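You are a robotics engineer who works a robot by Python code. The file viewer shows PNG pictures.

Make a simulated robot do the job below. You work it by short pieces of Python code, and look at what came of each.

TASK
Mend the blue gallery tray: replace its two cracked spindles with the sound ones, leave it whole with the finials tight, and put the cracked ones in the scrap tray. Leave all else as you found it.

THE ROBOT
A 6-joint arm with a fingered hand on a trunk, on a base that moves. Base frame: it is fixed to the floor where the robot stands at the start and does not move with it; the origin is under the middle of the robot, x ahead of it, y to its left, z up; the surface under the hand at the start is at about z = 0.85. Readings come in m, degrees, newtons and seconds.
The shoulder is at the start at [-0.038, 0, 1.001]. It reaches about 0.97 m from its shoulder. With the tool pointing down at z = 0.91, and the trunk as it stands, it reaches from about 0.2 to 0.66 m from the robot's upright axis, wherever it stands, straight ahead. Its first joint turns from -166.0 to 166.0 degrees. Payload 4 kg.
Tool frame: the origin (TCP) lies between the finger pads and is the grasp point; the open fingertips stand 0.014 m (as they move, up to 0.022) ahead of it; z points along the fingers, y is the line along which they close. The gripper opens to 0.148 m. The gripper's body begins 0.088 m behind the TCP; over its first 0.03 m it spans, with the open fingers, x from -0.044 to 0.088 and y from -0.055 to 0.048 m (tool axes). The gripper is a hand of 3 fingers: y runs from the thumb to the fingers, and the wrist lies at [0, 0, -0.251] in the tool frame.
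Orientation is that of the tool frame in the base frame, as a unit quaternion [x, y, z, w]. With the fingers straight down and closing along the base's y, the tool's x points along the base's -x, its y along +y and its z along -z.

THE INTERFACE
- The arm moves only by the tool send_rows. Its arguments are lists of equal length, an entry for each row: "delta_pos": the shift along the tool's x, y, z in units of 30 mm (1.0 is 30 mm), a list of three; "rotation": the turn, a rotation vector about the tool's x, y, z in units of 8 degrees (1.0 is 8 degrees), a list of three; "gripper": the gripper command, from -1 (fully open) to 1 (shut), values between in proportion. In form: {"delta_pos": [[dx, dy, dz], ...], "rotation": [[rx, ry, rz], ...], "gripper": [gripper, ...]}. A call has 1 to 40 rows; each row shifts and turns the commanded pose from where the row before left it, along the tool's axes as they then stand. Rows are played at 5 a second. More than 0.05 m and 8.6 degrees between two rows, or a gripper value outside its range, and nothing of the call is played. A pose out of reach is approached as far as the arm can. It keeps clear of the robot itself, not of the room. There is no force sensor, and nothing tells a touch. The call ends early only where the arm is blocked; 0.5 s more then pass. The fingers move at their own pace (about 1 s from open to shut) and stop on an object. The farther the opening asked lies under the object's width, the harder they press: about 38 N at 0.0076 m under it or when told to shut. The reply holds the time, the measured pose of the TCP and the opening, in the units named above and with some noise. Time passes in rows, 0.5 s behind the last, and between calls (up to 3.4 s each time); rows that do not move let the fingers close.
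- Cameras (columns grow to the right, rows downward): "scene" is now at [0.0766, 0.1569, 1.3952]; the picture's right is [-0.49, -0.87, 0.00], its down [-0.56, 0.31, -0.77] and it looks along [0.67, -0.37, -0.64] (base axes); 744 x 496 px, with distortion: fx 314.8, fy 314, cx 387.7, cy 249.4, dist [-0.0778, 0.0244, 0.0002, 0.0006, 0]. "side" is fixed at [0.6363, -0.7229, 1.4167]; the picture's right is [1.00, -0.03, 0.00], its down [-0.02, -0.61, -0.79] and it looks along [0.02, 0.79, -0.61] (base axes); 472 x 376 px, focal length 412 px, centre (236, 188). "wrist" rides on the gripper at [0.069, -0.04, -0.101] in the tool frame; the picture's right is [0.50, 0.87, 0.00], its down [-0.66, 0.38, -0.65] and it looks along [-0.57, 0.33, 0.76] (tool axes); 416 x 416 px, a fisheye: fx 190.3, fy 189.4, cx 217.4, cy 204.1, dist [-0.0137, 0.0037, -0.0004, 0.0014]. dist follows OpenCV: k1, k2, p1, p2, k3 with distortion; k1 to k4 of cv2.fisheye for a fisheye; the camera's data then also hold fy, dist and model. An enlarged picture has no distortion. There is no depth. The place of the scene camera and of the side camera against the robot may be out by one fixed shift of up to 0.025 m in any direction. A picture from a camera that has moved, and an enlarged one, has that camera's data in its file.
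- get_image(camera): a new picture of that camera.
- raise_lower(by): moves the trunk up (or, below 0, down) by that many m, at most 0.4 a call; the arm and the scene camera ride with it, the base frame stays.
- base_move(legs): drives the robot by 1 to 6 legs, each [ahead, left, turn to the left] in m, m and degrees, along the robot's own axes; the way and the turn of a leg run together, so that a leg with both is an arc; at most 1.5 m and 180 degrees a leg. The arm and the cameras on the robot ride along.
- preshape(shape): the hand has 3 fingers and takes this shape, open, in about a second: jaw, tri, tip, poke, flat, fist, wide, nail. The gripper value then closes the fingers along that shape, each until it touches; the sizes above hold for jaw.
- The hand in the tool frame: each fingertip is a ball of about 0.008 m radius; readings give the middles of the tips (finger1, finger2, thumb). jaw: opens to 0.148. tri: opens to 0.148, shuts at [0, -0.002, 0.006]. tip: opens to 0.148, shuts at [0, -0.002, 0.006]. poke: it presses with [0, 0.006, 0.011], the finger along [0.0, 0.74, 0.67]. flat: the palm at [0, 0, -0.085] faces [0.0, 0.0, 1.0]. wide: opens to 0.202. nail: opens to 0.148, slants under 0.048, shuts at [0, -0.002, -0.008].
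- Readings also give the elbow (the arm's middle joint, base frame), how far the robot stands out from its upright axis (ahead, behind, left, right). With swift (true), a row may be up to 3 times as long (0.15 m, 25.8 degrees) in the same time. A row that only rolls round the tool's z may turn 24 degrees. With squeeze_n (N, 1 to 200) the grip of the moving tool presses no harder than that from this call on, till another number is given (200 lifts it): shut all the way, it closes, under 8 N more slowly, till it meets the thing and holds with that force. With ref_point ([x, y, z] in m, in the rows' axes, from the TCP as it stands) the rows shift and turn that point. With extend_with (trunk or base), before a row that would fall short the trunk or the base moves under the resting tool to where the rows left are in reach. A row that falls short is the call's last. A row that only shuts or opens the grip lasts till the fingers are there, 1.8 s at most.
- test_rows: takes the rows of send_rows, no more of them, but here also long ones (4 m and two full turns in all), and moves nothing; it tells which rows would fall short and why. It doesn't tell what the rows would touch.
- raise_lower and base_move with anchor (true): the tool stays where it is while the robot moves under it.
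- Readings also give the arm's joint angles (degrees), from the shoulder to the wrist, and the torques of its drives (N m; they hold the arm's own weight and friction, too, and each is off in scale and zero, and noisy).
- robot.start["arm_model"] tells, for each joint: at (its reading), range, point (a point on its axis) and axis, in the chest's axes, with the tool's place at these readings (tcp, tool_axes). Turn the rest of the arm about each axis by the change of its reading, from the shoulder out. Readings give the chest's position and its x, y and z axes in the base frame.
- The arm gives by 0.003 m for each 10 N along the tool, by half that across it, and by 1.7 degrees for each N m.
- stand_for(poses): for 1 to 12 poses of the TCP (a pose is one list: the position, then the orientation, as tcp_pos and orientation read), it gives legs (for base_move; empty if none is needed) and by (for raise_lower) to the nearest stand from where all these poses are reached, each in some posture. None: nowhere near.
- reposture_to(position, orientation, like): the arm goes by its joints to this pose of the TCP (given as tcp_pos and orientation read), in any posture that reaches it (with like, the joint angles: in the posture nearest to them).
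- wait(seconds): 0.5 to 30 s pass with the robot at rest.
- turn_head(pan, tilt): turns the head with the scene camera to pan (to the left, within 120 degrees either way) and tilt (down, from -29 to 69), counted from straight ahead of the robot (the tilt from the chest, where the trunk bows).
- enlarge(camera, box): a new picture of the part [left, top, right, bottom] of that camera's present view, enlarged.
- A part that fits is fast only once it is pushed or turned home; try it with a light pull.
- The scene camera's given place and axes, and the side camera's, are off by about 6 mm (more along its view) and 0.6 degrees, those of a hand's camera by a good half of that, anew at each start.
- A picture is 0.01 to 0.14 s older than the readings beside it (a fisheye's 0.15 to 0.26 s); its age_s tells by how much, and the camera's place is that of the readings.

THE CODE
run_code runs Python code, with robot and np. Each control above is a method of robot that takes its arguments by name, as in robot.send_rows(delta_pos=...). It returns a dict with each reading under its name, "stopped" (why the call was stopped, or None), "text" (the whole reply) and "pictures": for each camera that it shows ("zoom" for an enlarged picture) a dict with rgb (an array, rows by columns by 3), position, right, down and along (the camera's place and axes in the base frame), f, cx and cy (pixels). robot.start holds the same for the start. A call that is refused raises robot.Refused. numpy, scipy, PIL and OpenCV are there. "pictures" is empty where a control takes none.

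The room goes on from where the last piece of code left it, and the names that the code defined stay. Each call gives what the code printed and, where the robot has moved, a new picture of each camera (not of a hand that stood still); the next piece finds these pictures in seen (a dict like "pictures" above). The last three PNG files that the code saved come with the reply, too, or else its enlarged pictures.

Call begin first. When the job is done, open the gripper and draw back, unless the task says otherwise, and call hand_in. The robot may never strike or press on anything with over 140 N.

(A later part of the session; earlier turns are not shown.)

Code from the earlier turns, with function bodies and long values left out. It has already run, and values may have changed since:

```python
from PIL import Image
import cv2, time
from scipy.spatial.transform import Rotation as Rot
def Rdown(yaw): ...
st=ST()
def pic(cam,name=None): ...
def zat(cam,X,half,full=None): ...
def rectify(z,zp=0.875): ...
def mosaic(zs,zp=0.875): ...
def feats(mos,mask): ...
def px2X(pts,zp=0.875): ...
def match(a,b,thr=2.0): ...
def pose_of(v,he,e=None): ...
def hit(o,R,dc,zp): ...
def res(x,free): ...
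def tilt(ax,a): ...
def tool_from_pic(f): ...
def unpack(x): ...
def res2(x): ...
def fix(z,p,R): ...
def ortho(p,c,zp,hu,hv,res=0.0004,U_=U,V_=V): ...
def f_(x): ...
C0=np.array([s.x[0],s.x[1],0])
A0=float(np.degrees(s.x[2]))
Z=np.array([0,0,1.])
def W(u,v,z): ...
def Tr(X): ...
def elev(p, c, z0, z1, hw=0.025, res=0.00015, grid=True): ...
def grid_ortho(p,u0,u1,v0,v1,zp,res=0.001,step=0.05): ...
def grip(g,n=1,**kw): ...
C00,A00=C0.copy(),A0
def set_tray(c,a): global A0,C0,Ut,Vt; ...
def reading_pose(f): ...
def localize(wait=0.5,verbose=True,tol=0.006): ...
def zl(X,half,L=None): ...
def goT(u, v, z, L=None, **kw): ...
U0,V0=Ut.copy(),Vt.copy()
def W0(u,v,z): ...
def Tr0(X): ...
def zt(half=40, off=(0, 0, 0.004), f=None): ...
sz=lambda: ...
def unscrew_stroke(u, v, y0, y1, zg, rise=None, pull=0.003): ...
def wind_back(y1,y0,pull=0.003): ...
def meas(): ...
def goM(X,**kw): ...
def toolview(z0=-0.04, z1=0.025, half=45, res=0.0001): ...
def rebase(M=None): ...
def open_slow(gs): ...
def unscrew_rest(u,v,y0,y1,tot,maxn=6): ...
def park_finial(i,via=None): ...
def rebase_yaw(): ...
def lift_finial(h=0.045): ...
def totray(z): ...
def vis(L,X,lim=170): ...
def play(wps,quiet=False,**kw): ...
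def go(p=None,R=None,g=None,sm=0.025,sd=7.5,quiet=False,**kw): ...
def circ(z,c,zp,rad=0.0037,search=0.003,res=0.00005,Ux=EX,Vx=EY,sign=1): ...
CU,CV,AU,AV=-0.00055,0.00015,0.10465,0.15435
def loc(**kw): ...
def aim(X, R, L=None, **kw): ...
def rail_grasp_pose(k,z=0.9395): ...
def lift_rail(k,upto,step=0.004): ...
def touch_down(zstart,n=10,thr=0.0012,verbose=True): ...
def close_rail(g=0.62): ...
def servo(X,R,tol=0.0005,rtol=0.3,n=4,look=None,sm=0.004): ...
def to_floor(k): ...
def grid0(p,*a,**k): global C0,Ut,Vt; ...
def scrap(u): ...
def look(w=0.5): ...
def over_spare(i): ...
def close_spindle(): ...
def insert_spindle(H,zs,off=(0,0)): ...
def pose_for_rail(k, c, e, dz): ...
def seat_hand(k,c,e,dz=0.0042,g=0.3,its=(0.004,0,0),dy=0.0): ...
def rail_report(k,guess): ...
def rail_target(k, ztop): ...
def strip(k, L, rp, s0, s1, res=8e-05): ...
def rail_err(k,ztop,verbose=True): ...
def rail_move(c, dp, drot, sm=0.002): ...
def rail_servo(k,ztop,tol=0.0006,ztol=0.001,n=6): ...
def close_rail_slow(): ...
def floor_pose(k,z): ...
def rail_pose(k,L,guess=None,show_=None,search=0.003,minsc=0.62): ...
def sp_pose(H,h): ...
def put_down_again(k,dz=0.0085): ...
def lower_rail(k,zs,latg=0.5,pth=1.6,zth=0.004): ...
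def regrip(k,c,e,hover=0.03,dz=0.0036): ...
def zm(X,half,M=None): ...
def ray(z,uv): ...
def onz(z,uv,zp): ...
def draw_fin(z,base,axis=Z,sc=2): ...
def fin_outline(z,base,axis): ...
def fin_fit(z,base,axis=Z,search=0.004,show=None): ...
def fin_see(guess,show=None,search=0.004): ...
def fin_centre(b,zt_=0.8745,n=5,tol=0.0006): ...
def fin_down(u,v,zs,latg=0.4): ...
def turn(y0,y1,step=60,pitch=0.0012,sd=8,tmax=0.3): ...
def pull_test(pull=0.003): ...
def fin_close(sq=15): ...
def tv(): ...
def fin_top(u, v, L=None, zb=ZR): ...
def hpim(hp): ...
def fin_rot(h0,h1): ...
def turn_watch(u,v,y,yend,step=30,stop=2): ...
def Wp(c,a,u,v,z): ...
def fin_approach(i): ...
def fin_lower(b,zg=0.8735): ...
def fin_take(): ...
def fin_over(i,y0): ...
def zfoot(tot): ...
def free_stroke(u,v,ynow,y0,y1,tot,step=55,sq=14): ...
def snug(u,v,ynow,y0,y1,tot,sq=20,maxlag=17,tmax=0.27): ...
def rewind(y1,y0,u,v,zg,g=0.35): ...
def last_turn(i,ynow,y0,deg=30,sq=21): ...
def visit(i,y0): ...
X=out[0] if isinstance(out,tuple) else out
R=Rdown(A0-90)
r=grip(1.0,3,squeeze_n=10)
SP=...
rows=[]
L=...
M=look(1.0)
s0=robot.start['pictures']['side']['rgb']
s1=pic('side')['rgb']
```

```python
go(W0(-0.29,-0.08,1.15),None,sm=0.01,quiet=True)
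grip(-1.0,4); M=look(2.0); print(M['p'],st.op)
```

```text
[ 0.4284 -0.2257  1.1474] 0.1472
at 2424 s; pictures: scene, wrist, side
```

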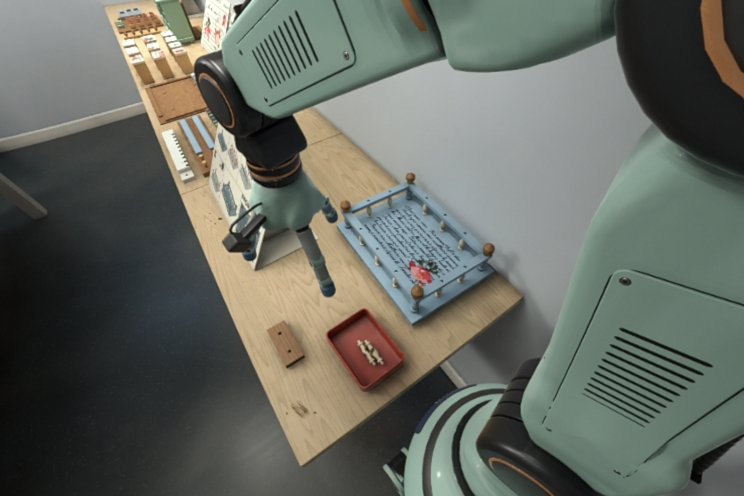

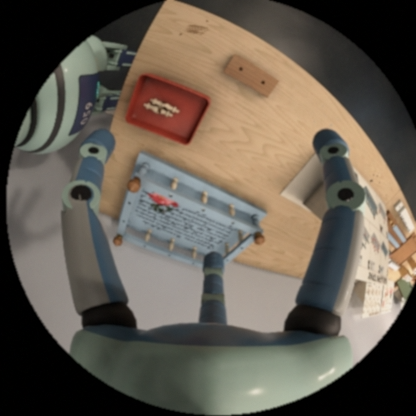

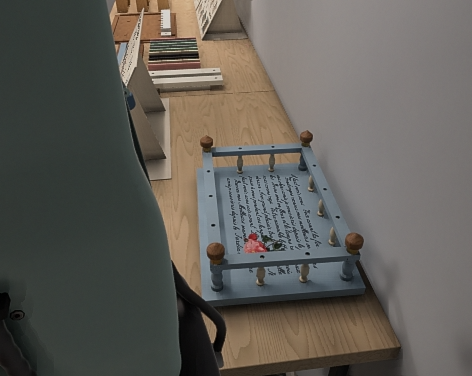

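Request:
hand_in()

```text
Handed in.
```

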